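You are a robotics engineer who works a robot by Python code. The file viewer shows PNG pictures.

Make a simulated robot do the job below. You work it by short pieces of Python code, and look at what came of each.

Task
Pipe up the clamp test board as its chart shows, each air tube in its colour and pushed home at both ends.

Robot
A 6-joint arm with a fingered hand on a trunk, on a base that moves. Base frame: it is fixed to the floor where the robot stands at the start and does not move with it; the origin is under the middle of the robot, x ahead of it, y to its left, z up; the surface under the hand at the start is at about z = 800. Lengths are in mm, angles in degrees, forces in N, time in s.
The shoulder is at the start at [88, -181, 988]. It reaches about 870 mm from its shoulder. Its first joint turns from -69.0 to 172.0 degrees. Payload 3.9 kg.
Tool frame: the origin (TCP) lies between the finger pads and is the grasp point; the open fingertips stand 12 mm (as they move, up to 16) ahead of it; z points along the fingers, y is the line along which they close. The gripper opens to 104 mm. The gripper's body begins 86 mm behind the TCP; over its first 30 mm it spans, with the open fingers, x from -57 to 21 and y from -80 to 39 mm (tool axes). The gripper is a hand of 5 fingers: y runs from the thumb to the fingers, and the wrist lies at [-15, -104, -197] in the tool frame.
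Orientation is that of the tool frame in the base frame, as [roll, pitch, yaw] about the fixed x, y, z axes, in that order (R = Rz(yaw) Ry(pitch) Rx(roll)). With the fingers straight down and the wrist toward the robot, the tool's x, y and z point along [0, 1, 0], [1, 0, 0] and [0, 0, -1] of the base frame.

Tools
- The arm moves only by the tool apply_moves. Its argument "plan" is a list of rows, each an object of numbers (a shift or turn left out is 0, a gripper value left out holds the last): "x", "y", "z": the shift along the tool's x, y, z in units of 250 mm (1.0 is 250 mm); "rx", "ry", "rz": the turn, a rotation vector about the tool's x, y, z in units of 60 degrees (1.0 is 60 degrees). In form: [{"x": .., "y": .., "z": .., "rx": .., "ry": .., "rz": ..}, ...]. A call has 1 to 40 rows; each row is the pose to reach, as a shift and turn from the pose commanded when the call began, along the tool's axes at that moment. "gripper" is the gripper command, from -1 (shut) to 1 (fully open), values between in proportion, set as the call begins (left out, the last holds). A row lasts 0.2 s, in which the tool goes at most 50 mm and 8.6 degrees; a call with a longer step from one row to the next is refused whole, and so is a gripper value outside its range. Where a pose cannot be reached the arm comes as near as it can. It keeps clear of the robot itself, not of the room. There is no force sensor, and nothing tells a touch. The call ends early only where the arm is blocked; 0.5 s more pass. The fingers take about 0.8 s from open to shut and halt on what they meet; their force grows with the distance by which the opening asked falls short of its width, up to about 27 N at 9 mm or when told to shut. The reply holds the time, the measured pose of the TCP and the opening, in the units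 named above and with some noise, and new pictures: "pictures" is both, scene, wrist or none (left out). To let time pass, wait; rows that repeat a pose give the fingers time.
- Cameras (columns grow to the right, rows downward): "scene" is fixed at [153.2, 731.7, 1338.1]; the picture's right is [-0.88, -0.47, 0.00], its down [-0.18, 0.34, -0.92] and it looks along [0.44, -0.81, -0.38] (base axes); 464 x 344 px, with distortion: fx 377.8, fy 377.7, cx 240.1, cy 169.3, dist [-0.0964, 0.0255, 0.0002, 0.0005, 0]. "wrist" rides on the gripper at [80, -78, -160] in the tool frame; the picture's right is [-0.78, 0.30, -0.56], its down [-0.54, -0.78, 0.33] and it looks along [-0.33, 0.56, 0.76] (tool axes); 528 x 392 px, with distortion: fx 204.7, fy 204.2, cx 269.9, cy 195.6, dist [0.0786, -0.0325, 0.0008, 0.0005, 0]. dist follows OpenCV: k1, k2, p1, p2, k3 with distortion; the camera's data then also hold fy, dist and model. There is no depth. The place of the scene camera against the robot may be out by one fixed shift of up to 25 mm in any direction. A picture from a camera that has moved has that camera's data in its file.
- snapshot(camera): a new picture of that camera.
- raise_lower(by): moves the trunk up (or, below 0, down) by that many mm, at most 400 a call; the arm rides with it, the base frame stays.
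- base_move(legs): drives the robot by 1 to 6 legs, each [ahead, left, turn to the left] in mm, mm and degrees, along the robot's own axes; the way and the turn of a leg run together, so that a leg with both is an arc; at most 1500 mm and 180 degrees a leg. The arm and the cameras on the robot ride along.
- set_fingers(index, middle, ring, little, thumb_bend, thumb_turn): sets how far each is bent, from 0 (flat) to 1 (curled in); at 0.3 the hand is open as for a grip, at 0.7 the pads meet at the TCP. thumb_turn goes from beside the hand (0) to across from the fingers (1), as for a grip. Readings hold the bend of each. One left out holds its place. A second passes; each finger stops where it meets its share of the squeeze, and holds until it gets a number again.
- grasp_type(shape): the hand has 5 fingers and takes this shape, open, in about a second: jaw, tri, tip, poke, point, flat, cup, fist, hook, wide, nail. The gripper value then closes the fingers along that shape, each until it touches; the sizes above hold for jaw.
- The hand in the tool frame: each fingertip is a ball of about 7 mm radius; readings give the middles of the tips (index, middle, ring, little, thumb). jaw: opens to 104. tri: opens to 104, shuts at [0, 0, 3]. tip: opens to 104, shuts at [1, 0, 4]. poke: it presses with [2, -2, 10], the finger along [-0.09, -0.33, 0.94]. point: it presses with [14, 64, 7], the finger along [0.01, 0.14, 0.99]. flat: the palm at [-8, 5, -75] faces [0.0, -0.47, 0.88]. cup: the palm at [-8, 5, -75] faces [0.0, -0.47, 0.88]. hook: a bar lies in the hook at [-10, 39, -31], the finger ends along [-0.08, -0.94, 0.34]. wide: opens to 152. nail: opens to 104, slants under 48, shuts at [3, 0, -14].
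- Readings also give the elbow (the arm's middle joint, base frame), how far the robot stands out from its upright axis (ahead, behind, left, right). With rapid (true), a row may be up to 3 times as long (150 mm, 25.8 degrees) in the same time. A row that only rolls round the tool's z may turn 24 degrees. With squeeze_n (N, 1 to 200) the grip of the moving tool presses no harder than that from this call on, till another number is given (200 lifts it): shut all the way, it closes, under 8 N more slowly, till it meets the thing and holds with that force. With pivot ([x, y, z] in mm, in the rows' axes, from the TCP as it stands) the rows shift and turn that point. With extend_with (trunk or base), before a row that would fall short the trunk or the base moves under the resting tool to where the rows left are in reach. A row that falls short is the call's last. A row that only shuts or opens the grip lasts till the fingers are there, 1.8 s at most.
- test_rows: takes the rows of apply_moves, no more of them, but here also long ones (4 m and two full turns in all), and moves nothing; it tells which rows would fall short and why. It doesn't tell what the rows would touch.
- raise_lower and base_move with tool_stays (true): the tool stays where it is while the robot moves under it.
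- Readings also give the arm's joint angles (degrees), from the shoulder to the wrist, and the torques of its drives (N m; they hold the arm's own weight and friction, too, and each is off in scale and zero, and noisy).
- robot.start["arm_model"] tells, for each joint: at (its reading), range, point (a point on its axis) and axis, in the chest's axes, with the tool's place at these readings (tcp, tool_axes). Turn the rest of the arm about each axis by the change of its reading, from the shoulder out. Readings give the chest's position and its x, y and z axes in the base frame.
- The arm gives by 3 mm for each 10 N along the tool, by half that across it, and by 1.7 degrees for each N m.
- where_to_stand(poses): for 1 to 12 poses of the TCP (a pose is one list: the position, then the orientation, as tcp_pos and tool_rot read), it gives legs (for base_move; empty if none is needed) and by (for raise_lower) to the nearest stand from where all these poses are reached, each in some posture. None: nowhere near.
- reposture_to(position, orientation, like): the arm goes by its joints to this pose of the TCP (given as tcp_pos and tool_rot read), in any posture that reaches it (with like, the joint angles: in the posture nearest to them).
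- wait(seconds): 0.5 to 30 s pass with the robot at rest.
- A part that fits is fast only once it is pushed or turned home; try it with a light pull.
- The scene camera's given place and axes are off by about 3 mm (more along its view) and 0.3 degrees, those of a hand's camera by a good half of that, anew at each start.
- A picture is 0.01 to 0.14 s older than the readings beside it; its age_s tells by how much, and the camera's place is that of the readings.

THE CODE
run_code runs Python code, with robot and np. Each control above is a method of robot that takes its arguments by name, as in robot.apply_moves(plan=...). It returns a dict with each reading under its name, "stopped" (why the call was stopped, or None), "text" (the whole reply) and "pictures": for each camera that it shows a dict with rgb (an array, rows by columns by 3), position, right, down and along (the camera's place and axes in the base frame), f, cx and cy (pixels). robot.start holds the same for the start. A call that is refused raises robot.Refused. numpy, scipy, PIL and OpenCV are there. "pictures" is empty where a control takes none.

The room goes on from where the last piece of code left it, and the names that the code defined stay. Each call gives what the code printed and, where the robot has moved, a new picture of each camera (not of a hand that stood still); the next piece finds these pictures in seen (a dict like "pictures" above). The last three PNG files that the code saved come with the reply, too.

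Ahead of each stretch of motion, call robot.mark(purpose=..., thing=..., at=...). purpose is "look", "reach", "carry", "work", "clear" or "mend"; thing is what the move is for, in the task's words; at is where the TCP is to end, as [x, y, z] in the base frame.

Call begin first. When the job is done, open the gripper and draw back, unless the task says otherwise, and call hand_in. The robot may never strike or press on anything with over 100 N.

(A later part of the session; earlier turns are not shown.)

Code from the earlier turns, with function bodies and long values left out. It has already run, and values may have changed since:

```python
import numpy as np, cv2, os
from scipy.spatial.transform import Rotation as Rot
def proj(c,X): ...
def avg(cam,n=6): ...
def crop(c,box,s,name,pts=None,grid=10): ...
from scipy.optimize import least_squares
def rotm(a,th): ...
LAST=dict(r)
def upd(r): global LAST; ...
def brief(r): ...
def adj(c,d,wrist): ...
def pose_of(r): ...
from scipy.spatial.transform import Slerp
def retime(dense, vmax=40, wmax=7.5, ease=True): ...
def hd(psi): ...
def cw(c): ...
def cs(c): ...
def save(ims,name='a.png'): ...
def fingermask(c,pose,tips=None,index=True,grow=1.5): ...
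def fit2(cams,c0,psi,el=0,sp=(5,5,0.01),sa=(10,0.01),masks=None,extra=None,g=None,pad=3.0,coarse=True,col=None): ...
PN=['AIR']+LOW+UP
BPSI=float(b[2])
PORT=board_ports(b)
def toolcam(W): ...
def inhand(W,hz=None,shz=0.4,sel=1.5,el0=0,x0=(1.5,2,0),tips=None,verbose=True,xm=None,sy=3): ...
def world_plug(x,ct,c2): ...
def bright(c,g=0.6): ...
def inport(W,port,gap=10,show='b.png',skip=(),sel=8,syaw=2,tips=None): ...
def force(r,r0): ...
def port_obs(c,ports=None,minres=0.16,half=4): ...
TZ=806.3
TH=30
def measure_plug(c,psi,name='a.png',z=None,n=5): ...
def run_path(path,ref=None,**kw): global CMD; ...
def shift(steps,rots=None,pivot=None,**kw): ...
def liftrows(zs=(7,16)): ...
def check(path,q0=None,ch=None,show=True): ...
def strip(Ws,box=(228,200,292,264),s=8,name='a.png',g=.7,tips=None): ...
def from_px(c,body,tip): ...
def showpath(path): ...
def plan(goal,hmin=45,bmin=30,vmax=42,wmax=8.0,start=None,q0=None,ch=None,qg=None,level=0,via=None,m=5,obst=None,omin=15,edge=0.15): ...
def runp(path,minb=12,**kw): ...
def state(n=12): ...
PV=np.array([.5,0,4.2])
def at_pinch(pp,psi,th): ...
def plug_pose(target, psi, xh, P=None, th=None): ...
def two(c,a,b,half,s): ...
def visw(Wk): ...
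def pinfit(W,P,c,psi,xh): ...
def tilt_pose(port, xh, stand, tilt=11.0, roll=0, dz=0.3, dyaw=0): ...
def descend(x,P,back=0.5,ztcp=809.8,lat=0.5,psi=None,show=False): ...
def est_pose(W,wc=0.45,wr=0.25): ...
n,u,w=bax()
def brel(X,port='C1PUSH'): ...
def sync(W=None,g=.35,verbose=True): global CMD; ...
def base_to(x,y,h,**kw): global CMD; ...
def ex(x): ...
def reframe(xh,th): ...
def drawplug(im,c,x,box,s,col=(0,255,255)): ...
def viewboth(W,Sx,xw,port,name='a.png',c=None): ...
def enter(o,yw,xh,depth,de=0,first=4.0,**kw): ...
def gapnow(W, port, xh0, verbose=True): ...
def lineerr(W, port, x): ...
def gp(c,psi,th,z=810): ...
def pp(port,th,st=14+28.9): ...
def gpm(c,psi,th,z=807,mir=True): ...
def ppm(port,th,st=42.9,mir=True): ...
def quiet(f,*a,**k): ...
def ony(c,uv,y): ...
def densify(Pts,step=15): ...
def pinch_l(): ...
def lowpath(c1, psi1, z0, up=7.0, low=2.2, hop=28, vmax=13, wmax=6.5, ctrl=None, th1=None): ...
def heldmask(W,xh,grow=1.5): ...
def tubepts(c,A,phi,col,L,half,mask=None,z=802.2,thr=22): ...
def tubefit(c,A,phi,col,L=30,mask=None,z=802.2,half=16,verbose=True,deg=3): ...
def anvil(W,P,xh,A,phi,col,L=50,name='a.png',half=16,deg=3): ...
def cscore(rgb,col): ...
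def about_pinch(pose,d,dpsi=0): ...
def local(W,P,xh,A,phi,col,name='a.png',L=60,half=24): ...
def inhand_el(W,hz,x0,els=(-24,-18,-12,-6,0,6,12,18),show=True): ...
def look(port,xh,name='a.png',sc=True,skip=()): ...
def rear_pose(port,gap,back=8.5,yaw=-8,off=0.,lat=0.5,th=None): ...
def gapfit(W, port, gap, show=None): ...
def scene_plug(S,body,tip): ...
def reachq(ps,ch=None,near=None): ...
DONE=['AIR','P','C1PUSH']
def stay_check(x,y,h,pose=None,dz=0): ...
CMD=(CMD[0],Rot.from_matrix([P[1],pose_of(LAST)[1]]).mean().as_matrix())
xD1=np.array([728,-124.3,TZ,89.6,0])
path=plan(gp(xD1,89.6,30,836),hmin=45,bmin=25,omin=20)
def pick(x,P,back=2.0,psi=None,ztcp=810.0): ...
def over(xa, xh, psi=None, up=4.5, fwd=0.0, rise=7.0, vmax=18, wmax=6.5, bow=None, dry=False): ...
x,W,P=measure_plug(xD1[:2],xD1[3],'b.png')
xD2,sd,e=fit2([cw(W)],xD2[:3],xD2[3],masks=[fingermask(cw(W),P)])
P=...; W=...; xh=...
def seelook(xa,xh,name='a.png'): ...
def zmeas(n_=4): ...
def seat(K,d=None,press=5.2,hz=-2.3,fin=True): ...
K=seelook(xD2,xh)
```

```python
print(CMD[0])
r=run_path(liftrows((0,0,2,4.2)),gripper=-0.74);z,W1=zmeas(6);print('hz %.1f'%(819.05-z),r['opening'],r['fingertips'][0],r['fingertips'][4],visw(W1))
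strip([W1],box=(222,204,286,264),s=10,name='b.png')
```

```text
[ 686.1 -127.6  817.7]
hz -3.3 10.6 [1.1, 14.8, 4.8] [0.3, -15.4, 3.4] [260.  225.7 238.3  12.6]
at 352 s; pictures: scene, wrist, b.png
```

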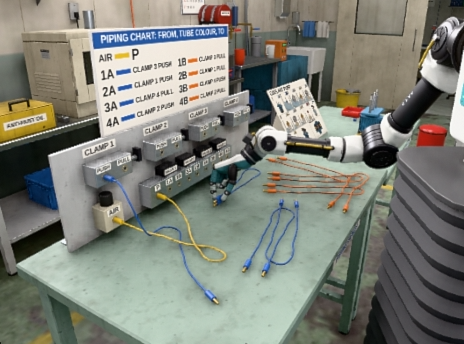

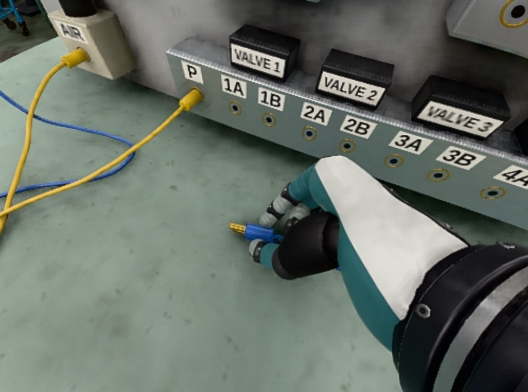

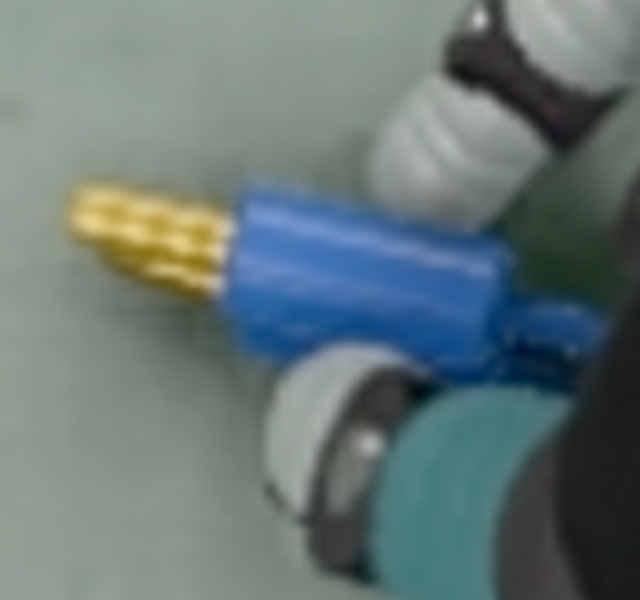

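```python
r=run_path(liftrows((-.8,)))
r=upd(robot.apply_moves(plan=[dict(x=0)]*4,gripper=-1,squeeze_n=8));z,W1=zmeas(6);hz=818.85-z;print('hz %.1f'%hz,r['fingertips'][0],r['fingertips'][4],visw(W1))
def to_port(port,xh,stand=20,lift=(3,7,13),via=None,vmax=34,hmin=30,dry=False,level=.6,**kw):
    goal=tilt_pose(port,xh,stand,tilt=0,dz=0);pre=liftrows(lift) if lift else [];st=pre[-1] if pre else CMD
    path=pre+plan((goal[0]-20*n,goal[1]),start=st,hmin=hmin,bmin=30,vmax=vmax,wmax=7.5,level=level,omin=15,via=via,**kw)+[(goal[0]-9*n,goal[1]),(goal[0]-2*n,goal[1]),goal]
    if dry:showpath(path);check(path);return path
    return runp(path)
xh=np.array([6.0,1.5,hz,1.0,0])
robot.mark(purpose='carry',thing='blue air tube to port 3A',at=tilt_pose('3A',xh,20,0)[0].round(0).tolist())
r=to_port('3A',xh)
def hold_fit(W,xh,els=(-12,-8,-4,0,4,8,12)):
    o=inhand_el(W,xh[2],(xh[0],xh[1],xh[3]),els,False);print('pitch',dict(zip(els,o[:,5].round(2))),'yaw',o[:,3].round(1));return o
W,P=state(10);sync(W);o=hold_fit(W,xh);xh=o[3,:5]
L=look('3A',xh,skip=DONE)
```

```text
hz -1.6 [1.9, 9.3, 4.6] [-0.9, -11.9, 2.6] [263.  227.7 236.6   8.9]
rows 21 ikerr 0.0 margin 31 sv 74 dq 9 board 41 table 28 q end [ 34.  11.   0.  52. -37. -81. 131.]
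t 359.1 tcp [737.3, -224.3, 858.2] rot [-180.0, -30.0, -3.6] open 4.4 stopped None
  q [33.1, 11.4, 0.0, 54.4, -36.7, -81.9, 130.1] base [24.7, -58.5, 28.0] trunk [-384.0, 73.0]
  bend [0.66, 1.0, 1.0, 1.0, 0.67, 1.0] tips [[1.9, 9.3, 4.6], [-9.2, -1.8, -58.3], [-25.7, -5.4, -66.1], [-35.9, -6.5, -70.8], [0.9, -11.8, 3.4]]
measured - commanded [-2.  -0.9  0.5]
pitch {-12: np.float64(8.74), -8: np.float64(7.32), -4: np.float64(6.16), 0: np.float64(5.5), 4: np.float64(5.68), 8: np.float64(6.21), 12: np.float64(6.48)} yaw [-0.7  1.1  2.6  4.1  5.7  7.4  9.3]
pnp [-0.5 -1.3 -0.5  0.1  0.  -0. ] {'2A': [0.1, -0.2], '2B': [-0.1, 0.2], '3A': [0.0, -0.0], '3B': [-0.0, 0.3], '4A': [-0.1, 0.2], 'C3PUSH': [-0.1, -0.1], 'C3PULL': [0.2, -0.1]}
in hand [ 5.2  2.6 -1.6  4.1  0. ] visw 9.8 | tip kin [-22.5   1.8   0.2] pnp [-22.2   1.    0.7] yaw 3.2 el -0.0 | centre off axis [-0.4  0.7]
at 359 s; pictures: scene, wrist, a.png
```

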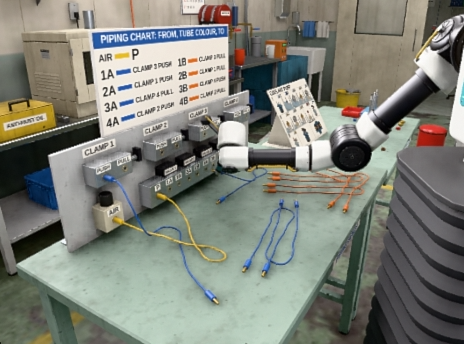

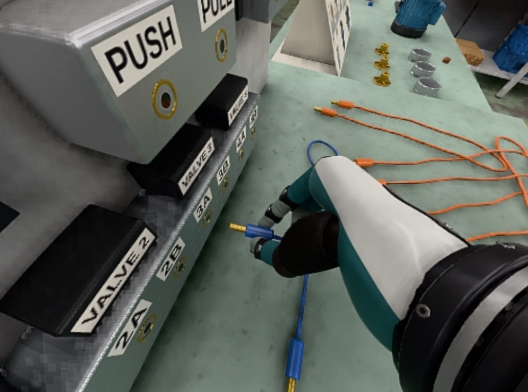

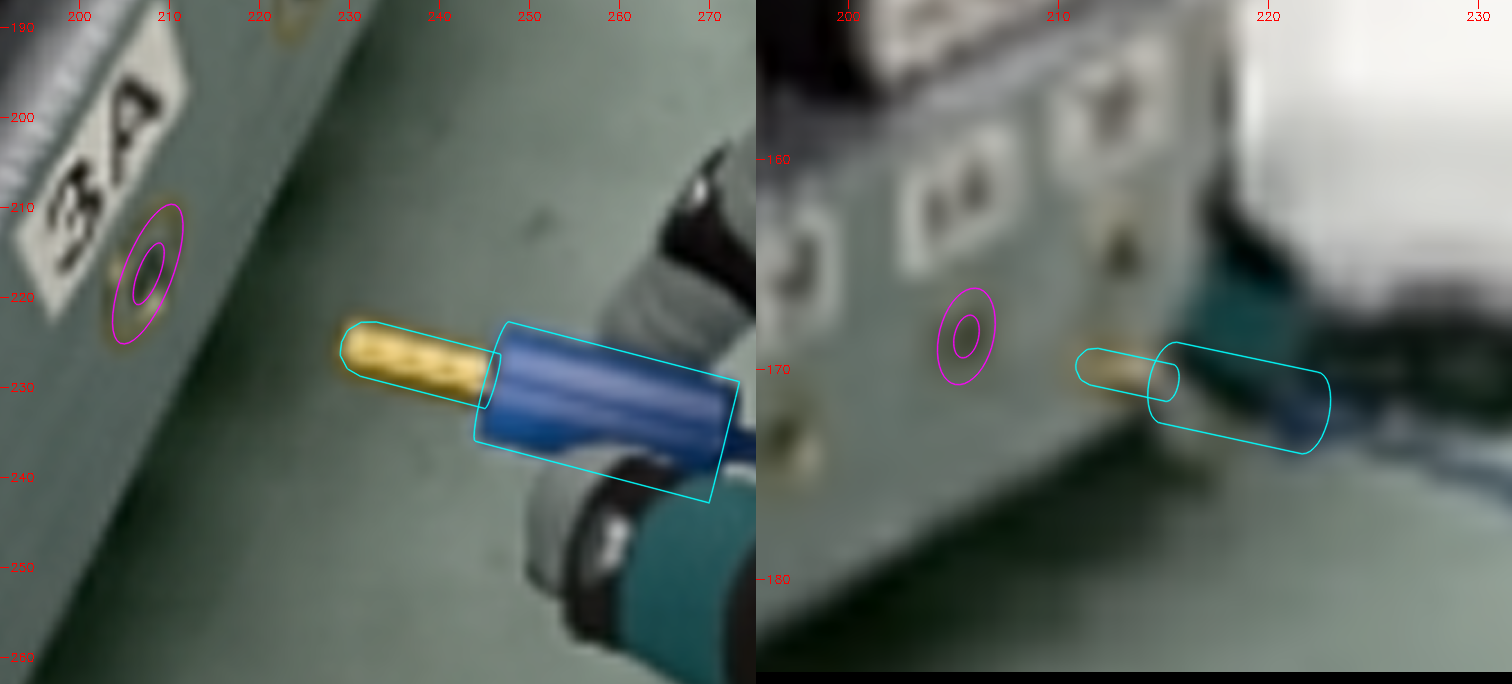

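```python
def start_in(port,L,o=None,name='a.png'):
    global RF
    xh=L['x'];RF=LAST
    if o is None:o=L['pnp'] if np.abs(L['pnp']-L['kin']).max()<1.6 else L['kin'];o=(2*o+L['kin'])/3
    r=enter(np.array(o),L['yaw'],xh,3.0,de=-L['el'])
    W,P=state(8);x_,o_=gapnow(W,port,xh);F=force(r,RF);print('F',F,'line',lineerr(W,port,x_));Ws=[W]
    if o_[0]>1.2 and abs(x_[0]-xh[0])<1.5 and F[0]<3.5:
        robot.mark(purpose='work',thing='push the plug into port '+port,at=(CMD[0]+6*n).round(0).tolist())
        r=shift([(0,0,0),(0,0,0),(2.5,.4,.15),(5,.8,.3),(7.5,1.2,.5),(9.5,1.5,.6)],[(0,0),(0,0),(-.7,0),(-1.5,0),(-2.3,0),(-3,0)],PV,gripper=-1,squeeze_n=14)
        W,P=state(8);x_,o_=gapnow(W,port,x_);print('F',force(r,RF),'line',lineerr(W,port,x_),r['fingertips'][0],r['fingertips'][4]);Ws.append(W)
    strip(Ws,box=(216,200,292,262),s=8,name=name);return x_,o_
x_,o_=start_in('3A',L)
```

```text
in hand [ 5.1  2.5 -1.7  2.9 -0. ] depth 2.5 tip off [-0.3 -0.7] yaw -1.2 visw 10.1
F [-2.1  1.6  2.3] line [ 2.5  0.3 -0.6]
in hand [ 3.8  2.  -1.6  5.5  0. ] depth 10.3 tip off [-0.9  0.3] yaw -1.8 visw 9.6
F [0.6 3.2 2.6] line [10.3 -0.1  0.4] [1.4, 10.0, 4.3] [-1.4, -11.1, 2.9]
at 362 s; pictures: scene, wrist, a.png
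```

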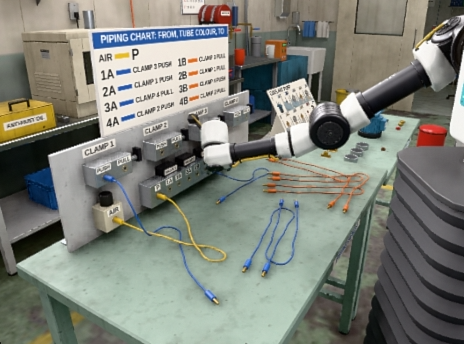

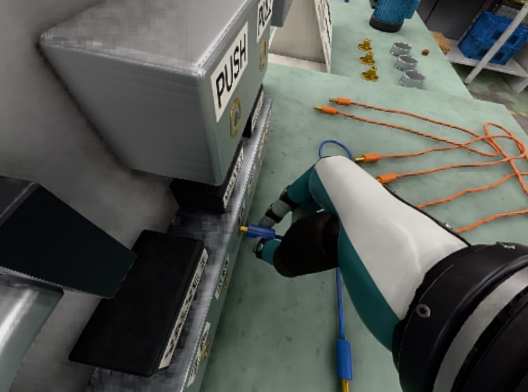

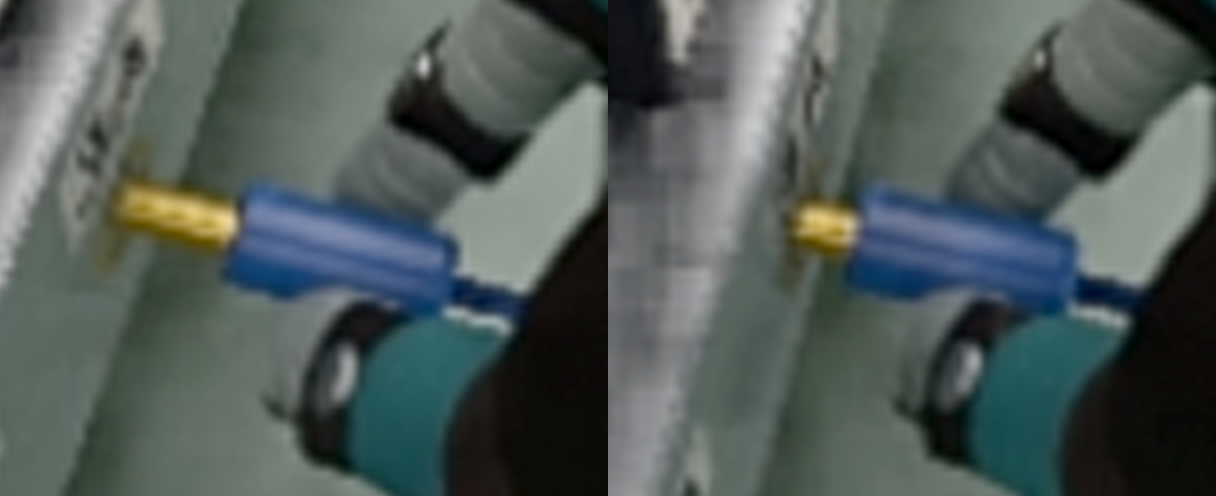

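```python
RF2=LAST
r=shift([(0,0,0),(2.5,.2,0),(5,.5,.1),(7.5,.9,.2),(10,1.3,.4)],[(0,0),(-.5,0),(-1.3,0),(-2.2,0),(-3,0)],PV,gripper=-1,squeeze_n=18)
W,P=state(8);x_,o_=gapnow(W,'3A',x_);print('F',force(r,RF2),'line',lineerr(W,'3A',x_),r['fingertips'][0],r['fingertips'][4],r['joint angles'])
strip([W],box=(216,200,292,262),s=10)
```

```text
in hand [ 0.3  0.9 -1.6  8.8  0. ] depth 13.6 tip off [ 0.7 -0.2] yaw -1.5 visw 9.4
F [ 6.3  0.2 -0.6] line [13.6  1.4 -0. ] [1.4, 9.7, 5.3] [-2.7, -9.9, 2.5] [59.6, 11.0, 0.0, 4.6, -43.8, -69.2, 150.1]
at 364 s; pictures: scene, wrist, a.png
```

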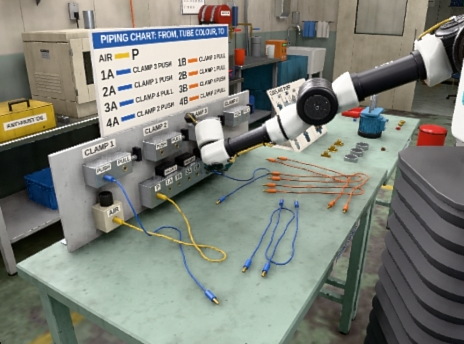

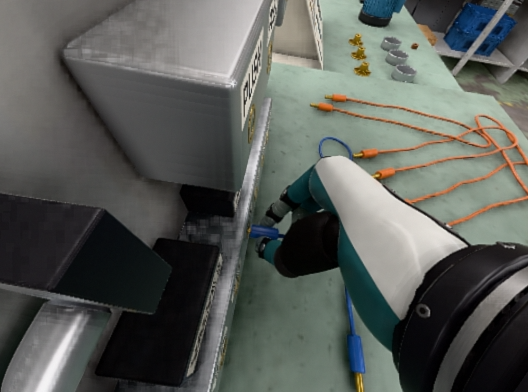

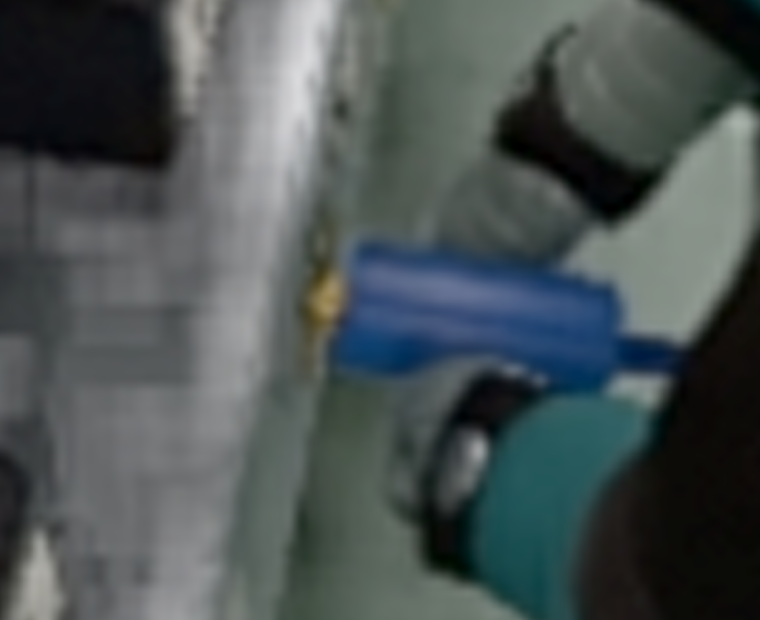

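```python
def shiftc(steps,rots=None,pivot=None,**kw):
    p,R=CMD;path=[]
    for i,s in enumerate(steps):
        d=s[0]*n+s[1]*u+s[2]*w;Q=np.eye(3)
        if rots is not None:Q=rotm(w,np.radians(rots[i][0]))@rotm(-u,np.radians(rots[i][1]))
        pv=np.zeros(3) if pivot is None else R@np.array(pivot);path.append((p+d+pv-Q@pv,Q@R))
    o,q=check(path,show=False)
    if o[:,0].max()>.5 or o[:,2].min()<20 or o[:,1].min()<3:print('reach warning',o[-1].round(1),q.round(0))
    return run_path(path,(p,R),**kw)
def to_rear(port,gap,unload=5,yaw=-3,th=None):
    a=CMD;g=rear_pose(port,gap,yaw=yaw,off=0.2,th=th);a2=(a[0]-unload*n-.15*unload*u,a[1])
    dz=np.clip(CMD[0][2]-ZOFF,-0,0) if False else 0
    r=run_path([(a[0]*.5+a2[0]*.5,a[1]),a2]) if unload>3 else None
    sl=Slerp([0,1],Rot.from_matrix([a2[1],g[1]]))
    r=run_path([a2,a2]+[(a2[0]+(g[0]-a2[0])*f,sl(f).as_matrix()) for f in (.4,.8,1)],gripper=-0.62)
    W,P=state(8);ps=est_pose(W,.5,.5);gp_=gapfit(W,port,gap);return gp_,brel(ps[0]+ps[1]@PV,port),W
def press_home(port,gap,pin,name='a.png'):
    global RF
    RF=LAST;l=np.clip(-0.3-pin[1],-3,3)*.8;v=np.clip(-0.3-pin[2],-3,3)*.8;free=-pin[0]-(gap+25+5.5)
    r=shiftc([(0,l,v)]*3,gripper=-1,squeeze_n=20);RF=LAST;T=max(free,0)+gap+11.5
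    robot.mark(purpose='work',thing='press the plug home in port '+port,at=(PORT[port]-33*n+3*w).round(0).tolist())
    m=int(np.ceil(T/3));r=shiftc([(T*f,2.2*f,1.1*f) for f in np.linspace(0,1,m+1)[1:]]);W,P=state(8);F=force(r,RF);print('F',F,r['fingertips'][0],r['fingertips'][4]);g=gapfit(W,port,0.5);Ws=[W]
    if g>1.3 or F[0]<17:
        r=shiftc([(1.7,.3,.15),(3.4,.6,.3)]);W,P=state(8);F=force(r,RF);print('F',F);g=gapfit(W,port,0.5);Ws.append(W)
    strip(Ws,box=(216,200,286,258),s=9,name=name);return g,F
robot.mark(purpose='reach',thing='tube behind the plug in port 3A',at=rear_pose('3A',2.8)[0].round(0).tolist())
g_,pin,W=to_rear('3A',2.8,unload=6,yaw=-2);print(LAST['joint angles'])
if abs(pin[1])<3 and abs(pin[2])<3 and -pin[0]>g_+25+6:
    g_,F=press_home('3A',g_,pin);print(LAST['joint angles'])
```

```text
gap 1.5 left 0.9 yaw -0.9 pinch [-38.3  -0.3  -0.6]
[37.6, 11.5, 0.0, 47.0, -37.2, -79.7, 131.8]
F [ 9.5 -1.   0.9] [4.1, -10.9, -2.4] [-10.1, 6.0, -0.2]
gap 0.7 left -0.7 yaw 0.2 pinch [-22.2   0.7   0.2]
F [10.1 -0.4  1.5]
gap 1.0 left 0.9 yaw 0.1 pinch [-19.4   2.7  -1.3]
[44.2, 11.6, 0.0, 35.1, -38.3, -75.5, 134.1]
at 373 s; pictures: scene, wrist, a.png
```

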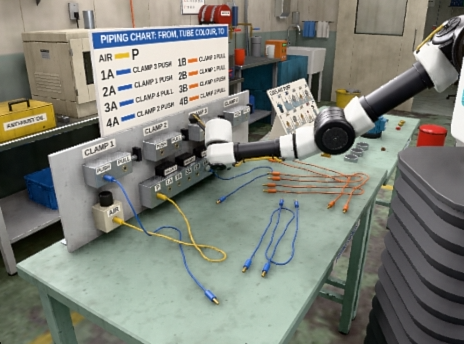

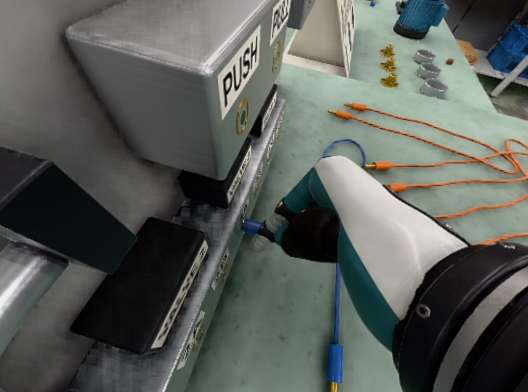

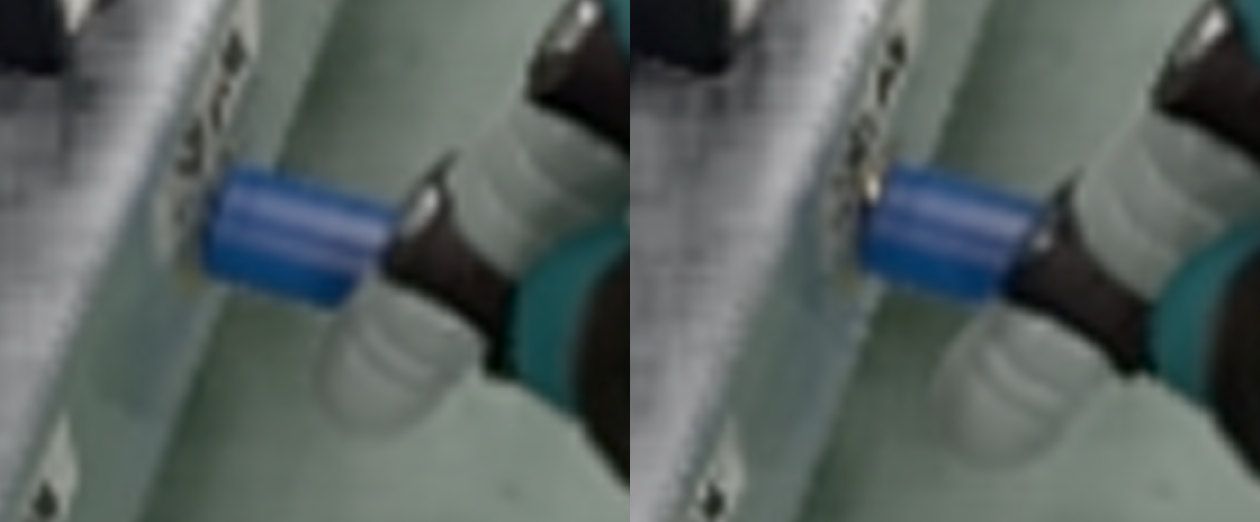

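```python
robot.mark(purpose='mend',thing='press the plug home in port 3A',at=rear_pose('3A',0.8)[0].round(0).tolist())
a=CMD;g=rear_pose('3A',0.8,yaw=-5,off=0.0,back=8.5);sl=Slerp([0,1],Rot.from_matrix([a[1],g[1]]))
r=run_path([(a[0]+(g[0]-a[0])*f,sl(f).as_matrix()) for f in (.3,.6,.9,1,1)],gripper=-0.62);brief(r)
W,P=state(10);I=inport(W,'3A',gap=1,skip=DONE+['2A','2B','3B','4A','4B','1A','1B']);ps=est_pose(W,.5,.5);g_=gapfit(W,'3A',1);pin=brel(ps[0]+ps[1]@PV,'3A')
```

```text
t 374.5 tcp [758.1, -224.3, 859.3] rot [-179.9, -29.9, -7.7] open 23.0 stopped None
  q [40.4, 11.2, 0.0, 42.3, -38.1, -80.3, 135.1] base [24.7, -58.6, 28.0] trunk [-384.0, 73.0]
  bend [0.61, 0.93, 0.95, 0.96, 0.61, 1.0] tips [[0.6, 17.9, 3.9], [-9.3, -3.5, -47.5], [-25.4, -7.3, -55.8], [-35.9, -8.3, -61.9], [0.2, -17.8, 2.5]]
pnp [  2.3   5.5 -14.   -0.1  -0.1  -0.1] {'C3PUSH': [-0.1, 0.2], 'C3PULL': [0.2, -0.2]}
front (in,left,up) [-5.1  5.2 -0.7] yaw -0.9 el 7.5 e 10.1 | centre in level frame [ 25.9  -2.4 -15.4]
gap 1.0 left -0.6 yaw -0.1 pinch [-35.   -1.5   0.7]
at 374 s; pictures: scene, wrist, b.png
```

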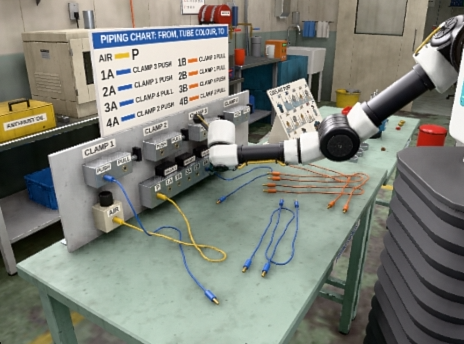

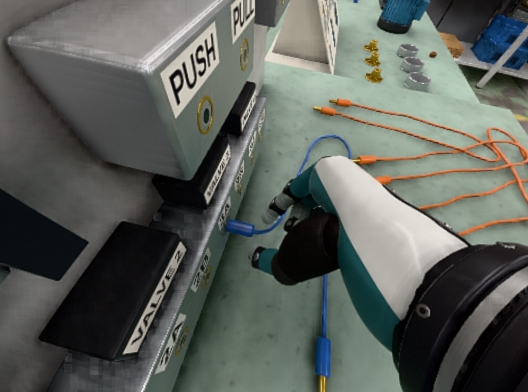

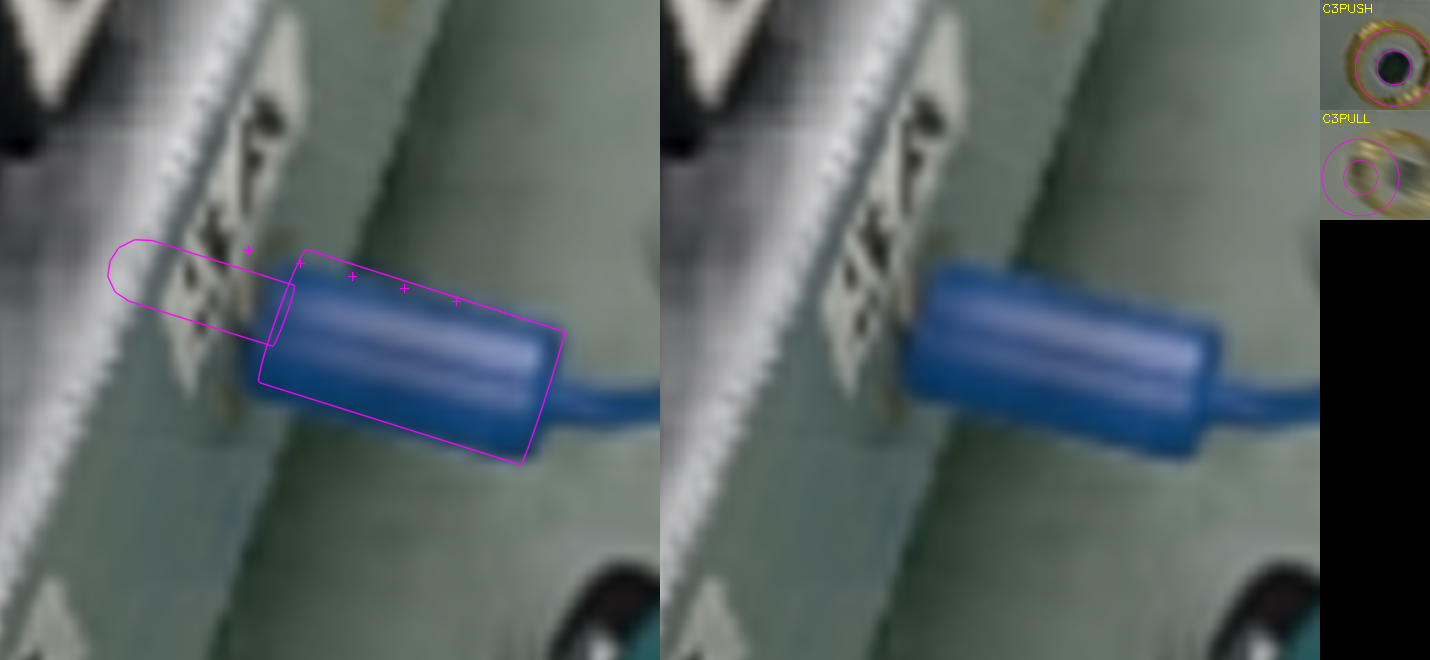

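```python
Sx=avg('scene',12);save([crop(bright(cw(W),.65),(215,120,375,300),4.5,None,None,20),crop(bright(cs(Sx),.7),(195,140,295,210),8,None,None,10)],'a.png')
```

```text
at 374 s; pictures: a.png
```

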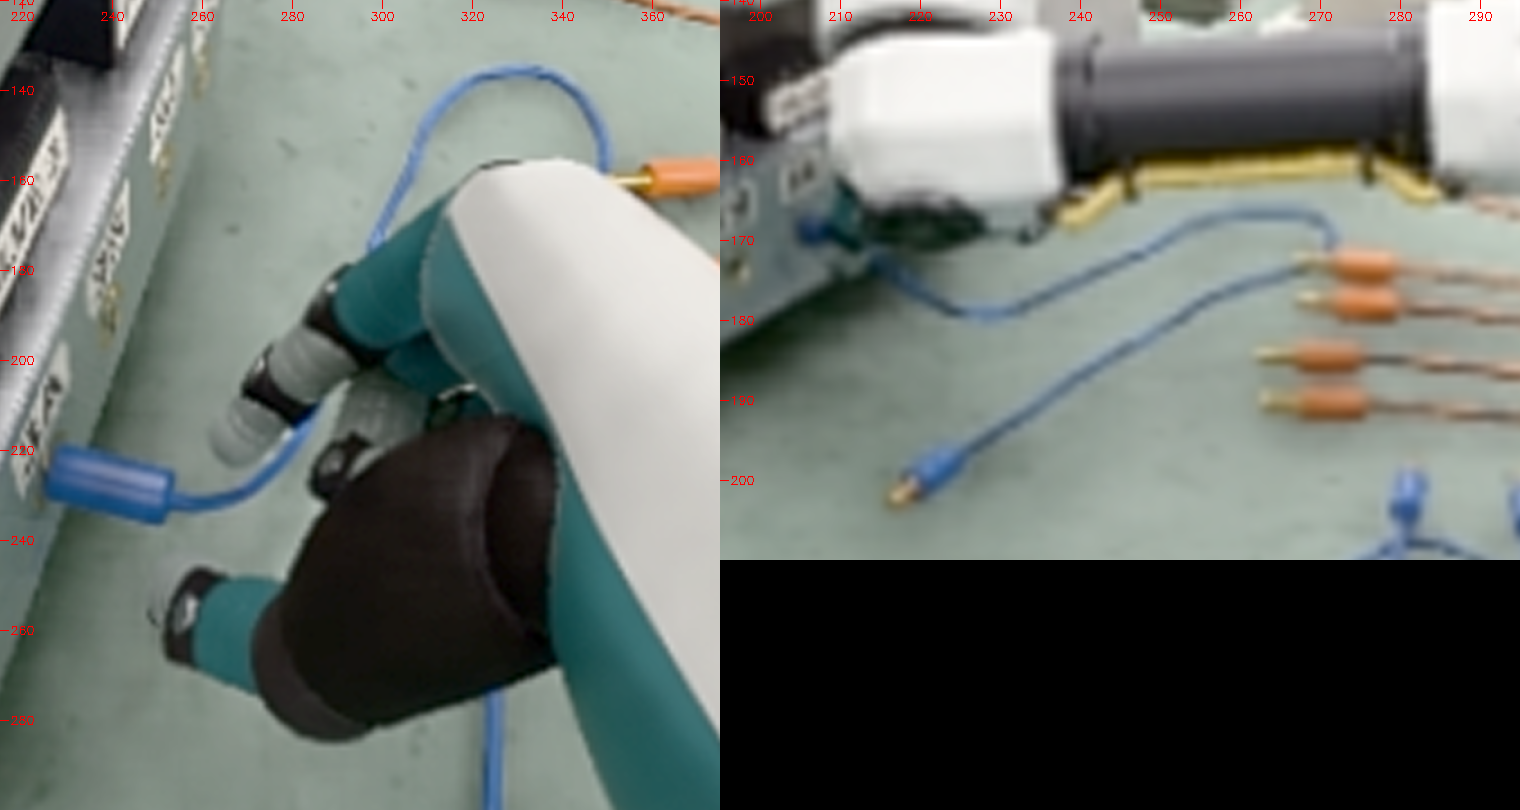

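```python
def press_home(port,gap,pin,name='a.png',extra=11.):
    global RF
    l=np.clip(-0.3-pin[1],-3,3)*.8;v=np.clip(-0.3-pin[2],-3,3)*.8;free=-pin[0]-(gap+25+5.5)
    r=shiftc([(0,l,v)]*3,gripper=-0.965,squeeze_n=27);RF=LAST;T=max(free,0)+gap+extra;W,P=state(4);Ws=[W];print(r['fingertips'][0],r['fingertips'][4])
    robot.mark(purpose='work',thing='press the plug home in port '+port,at=(PORT[port]-33*n+3*w).round(0).tolist())
    m=int(np.ceil(T/3));r=shiftc([(T*f,1.6*f,.8*f) for f in np.linspace(0,1,m+1)[1:]]);W,P=state(8);F=force(r,RF);print('F',F,r['fingertips'][0],r['fingertips'][4]);g=gapfit(W,port,0.5);Ws.append(W)
    strip(Ws,box=(216,200,286,258),s=9,name=name);return g,F
g_,F=press_home('3A',1.0,pin,extra=10)
```

```text
[1.3, 5.4, 4.7] [0.1, -8.5, 2.7]
F [20.1  0.4 -0.7] [1.2, 4.6, 5.1] [-1.1, 0.1, 2.0]
gap -0.0 left 0.6 yaw -0.6 pinch [-30.4  -0.1  -0.3]
at 377 s; pictures: scene, wrist, a.png
```

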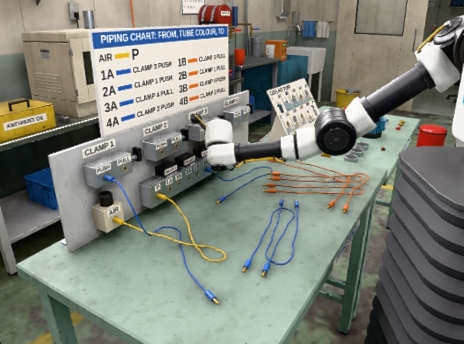

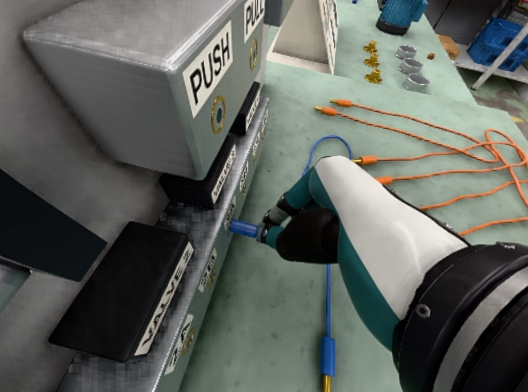

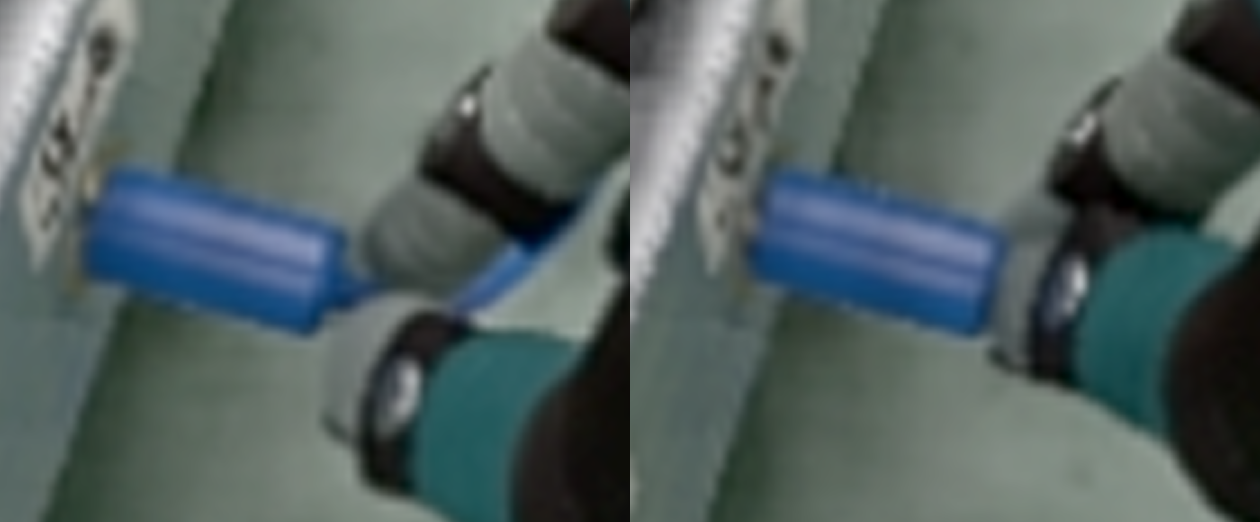

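```python
def pnp_safe(W,skip=(),minres=0.22):
    c=cw(W);ob,ims=port_obs(c,[k for k in PN if k not in skip],minres)
    ks=[k for k in ob if np.linalg.norm(proj(c,PORT[k])[0]-ob[k])<2.2*c['f']/((PORT[k]-c['position'])@c['along'])+.8]
    if len(ks)<2:print('pnp: too few',ks);return c,ims
    def f(x):return np.r_[(proj(adj(c,x,True),[PORT[k] for k in ks])-np.array([ob[k] for k in ks])).ravel()/0.35,x/[.8,.8,.8,.12,.12,.12]]
    s=least_squares(f,np.zeros(6),loss='linear');c2=adj(c,s.x,True)
    print('pnp',s.x[:3],{k:(proj(c2,PORT[k])[0]-ob[k]).round(1).tolist() for k in ks});return c2,ims
def pnp(W,ports=None,minres=0.2,sp=1.0,verbose=True,skip=()): return pnp_safe(W,tuple(skip)+tuple(DONE),minres)
def pull_and_leave(port,back=16.,up=(30,45),name='a.png',lat=0):
    robot.mark(purpose='work',thing='try the tube in port %s with a light pull'%port,at=(CMD[0]-5*n).round(0).tolist())
    r=shiftc([(-back*f,-2*f,-1*f) for f in (.25,.5,.7,.85,1)]);W,P=state(6);print('pull F',force(r,RF),r['fingertips'][0],r['fingertips'][4]);gapfit(W,port,0)
    robot.mark(purpose='clear',thing='tube in port '+port,at=(CMD[0]-up[0]*n+up[1]*w).round(0).tolist())
    r=shiftc([(0,0,0),(0,0,1),(-.1*up[0],.1*lat,.25*up[1]),(-.45*up[0],.45*lat,.62*up[1]),(-up[0],lat,up[1])],gripper=-0.52)
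    W,P=state(10);DONE.append(port);I=inport(W,port,gap=0.5,show=name);sync(W);return I
I=pull_and_leave('3A',back=15)
```

```text
pull F [-1.6  6.9  2.4] [3.2, -3.8, 1.4] [-6.2, 7.4, -1.8]
gap 2.4 left 0.7 yaw -3.7 pinch [-36.6  -4.9  -1.3]
pnp [ 0.2 -1.2  0.7] {'2A': [0.1, -0.2], '2B': [-0.1, 0.1], '3B': [-0.2, 0.2], 'C3PUSH': [-0.0, 0.0], 'C3PULL': [0.0, -0.3], 'C4PUSH': [0.1, 0.2]}
front (in,left,up) [0.3 0.4 0. ] yaw -0.4 el 1.9 e 4.3 | centre in level frame [ 56.3   5.7 -49.2]
measured - commanded [-1.1  0.9  1.9]
at 381 s; pictures: scene, wrist, a.png
```

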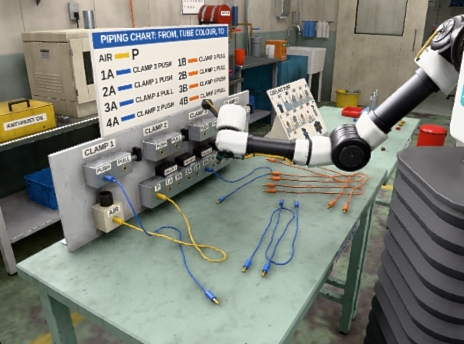

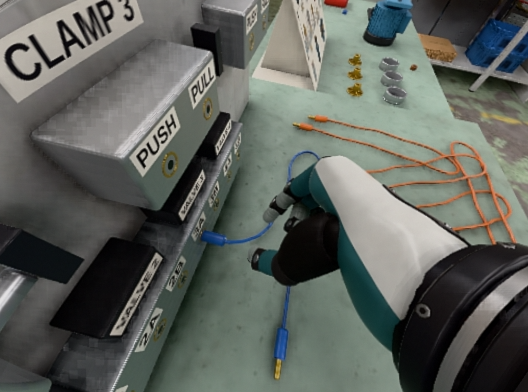

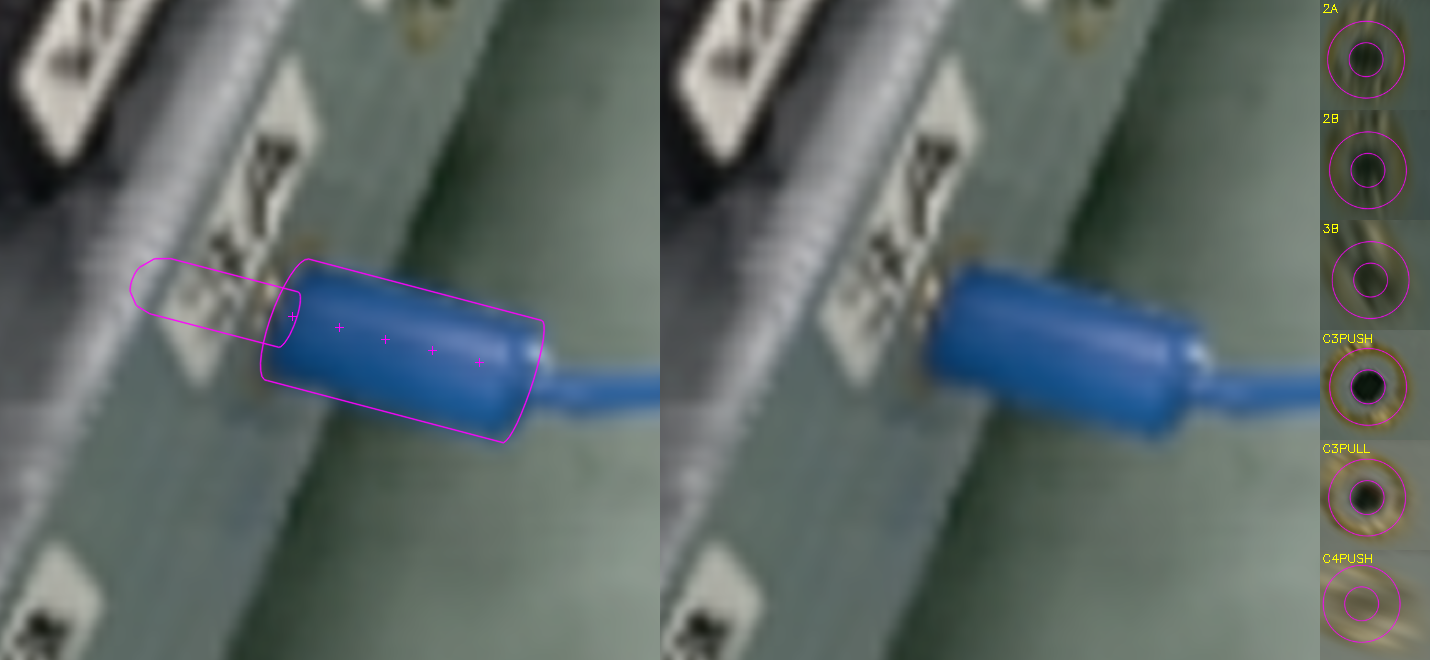

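```python
Sx=avg('scene',10);S=cs(Sx)
c,ps=from_px(cw(W),(282,343),(279,372));xD2,sd,e=fit2([cw(W),S],[c[0],c[1],TZ],ps);print('D2',xD2,e)
xE1=scene_plug(S,(272,190.3),(263,190.3));xE2=scene_plug(S,(271,184.7),(262.5,184.3));xF1=scene_plug(S,(275,177.5),(267,177));xF2=scene_plug(S,(275,173.2),(267,172.6))
for ps in [gp(xD2,xD2[3],30),gp(xE1,xE1[3],30,822),pp('C4PULL',30,60),pp('C4PULL',30,14),at_pinch(PORT['C4PULL']-20*n,BPSI-6,30),at_pinch(PORT['C4PULL']-22*n,BPSI-5,30)]:print(reachq(ps))
def reach_plug(x0,psi=None,name='b.png',up=26,hmin=45,**kw):
    psi=x0[3] if psi is None else psi;g=gp(x0,psi,TH,810+up)
    robot.mark(purpose='reach',thing=THING,at=gp(x0,psi,TH,810)[0].round(0).tolist())
    path=plan(g,hmin=hmin,bmin=25,omin=20,**kw);r=runp(path,minb=8,gripper=-0.52)
    if r is None:raise RuntimeError('not run')
    x,W,P=measure_plug(x0[:2],x0[3],name);sync(W);return x,W,P
THING='free plug of the blue air tube from 3A'
x,W,P=reach_plug(xD2)
if abs(x[3]-xD2[3])<5 and np.linalg.norm(x[:2]-xD2[:2])<5:
    xh,W,P=pick(x,P)
    robot.mark(purpose='carry',thing='blue plug onto an orange plug, to seat it in the pinch',at=[xE1[0]-5,xE1[1]-3,829])
    r=over(xE1,xh,rise=10);K=seelook(xE1,xh)
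```

```text
D2 [ 720.  -145.   806.3   90.3   -0. ] 0.6331053950036177
plug [ 578.  -273.8   21.4] sd [1.  1.1 4.5] e 14.2
plug [ 595.4 -308.2   19.4] sd [1.1 1.3 5.3] e 15.7
plug [ 607.1 -372.9   18.3] sd [0.8 1.1 4.3] e 16.4
plug [ 610.3 -377.1    3.1] sd [0.9 1.  3.8] e 19.1
([20.0, 27.0, 0.0, 69.0, 40.0, -46.0, 23.0], 'mg 50 sv 65 board 23')
([-11.0, 21.0, 0.0, 102.0, -24.0, -74.0, 118.0], 'mg 41 sv 93 board 196')
([13.0, 52.0, 0.0, 80.0, 6.0, -86.0, 122.0], 'mg 29 sv 57 board 52')
([29.0, 45.0, 0.0, 61.0, -4.0, -79.0, 113.0], 'mg 36 sv 64 board 6')
([31.0, 43.0, 0.0, 59.0, -8.0, -82.0, 117.0], 'mg 33 sv 63 board 10')
([30.0, 44.0, 0.0, 61.0, -7.0, -82.0, 117.0], 'mg 33 sv 64 board 13')
rows 14 ikerr 0.0 margin 26 sv 70 dq 11 board 23 table 40 q end [ 19.  29.   0.  74.  40. -50.  26.]
t 383.9 tcp [721.0, -149.2, 836.3] rot [179.8, -29.9, 90.0] open 23.2 stopped None
  q [18.5, 28.7, 0.0, 75.8, 38.5, -49.7, 27.8] base [24.7, -58.5, 28.0] trunk [-384.0, 73.0]
  bend [0.59, 0.93, 0.95, 0.96, 0.61, 1.0] tips [[-0.4, 20.2, 3.6], [-8.8, -4.4, -46.6], [-24.6, -6.9, -55.2], [-36.1, -8.0, -62.7], [0.6, -20.2, 3.4]]
plug [ 719.7 -145.   806.3   90.3    0. ] e 1.0 hand [ 722.  -148.3  836.4]
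measured - commanded [ 1.5 -1.2 -0.1]
in hand [-2.2  2.7 -5.1 -0.6  0. ] tip [26.7  2.4 -5.1] e 3.3
visw 5.6 z 811.1 811.8507529091689 [1.9, 3.2, 4.2] [2.4, -6.8, 2.5]
rows 16 ikerr 0.0 margin 41 sv 65 dq 12 board 23 table 16 q end [-10.  22.   0. 103. -22. -74. 117.]
t 390.5 tcp [579.1, -275.5, 829.4] rot [-179.9, -30.0, 22.2] open 0.1 stopped None
  q [-11.0, 21.7, 0.0, 103.8, -22.7, -74.6, 117.1] base [24.7, -58.5, 28.0] trunk [-384.0, 73.0]
  bend [0.7, 1.0, 1.0, 1.0, 0.7, 1.0] tips [[1.9, 3.2, 4.2], [-9.2, -1.9, -58.3], [-25.8, -3.7, -65.8], [-37.0, -5.9, -70.7], [0.9, -6.8, 2.9]]
visw 6.4 anvil [ 585.9 -273.4   24.3] sd [0.3 0.3] held [ 576.8 -274.8  825.1] 21.7 | ahead -8.9 left 2.4 z 829.4 830.2052659104145 828.6755992161129
at 390 s; pictures: scene, wrist, b.png, a.png
```

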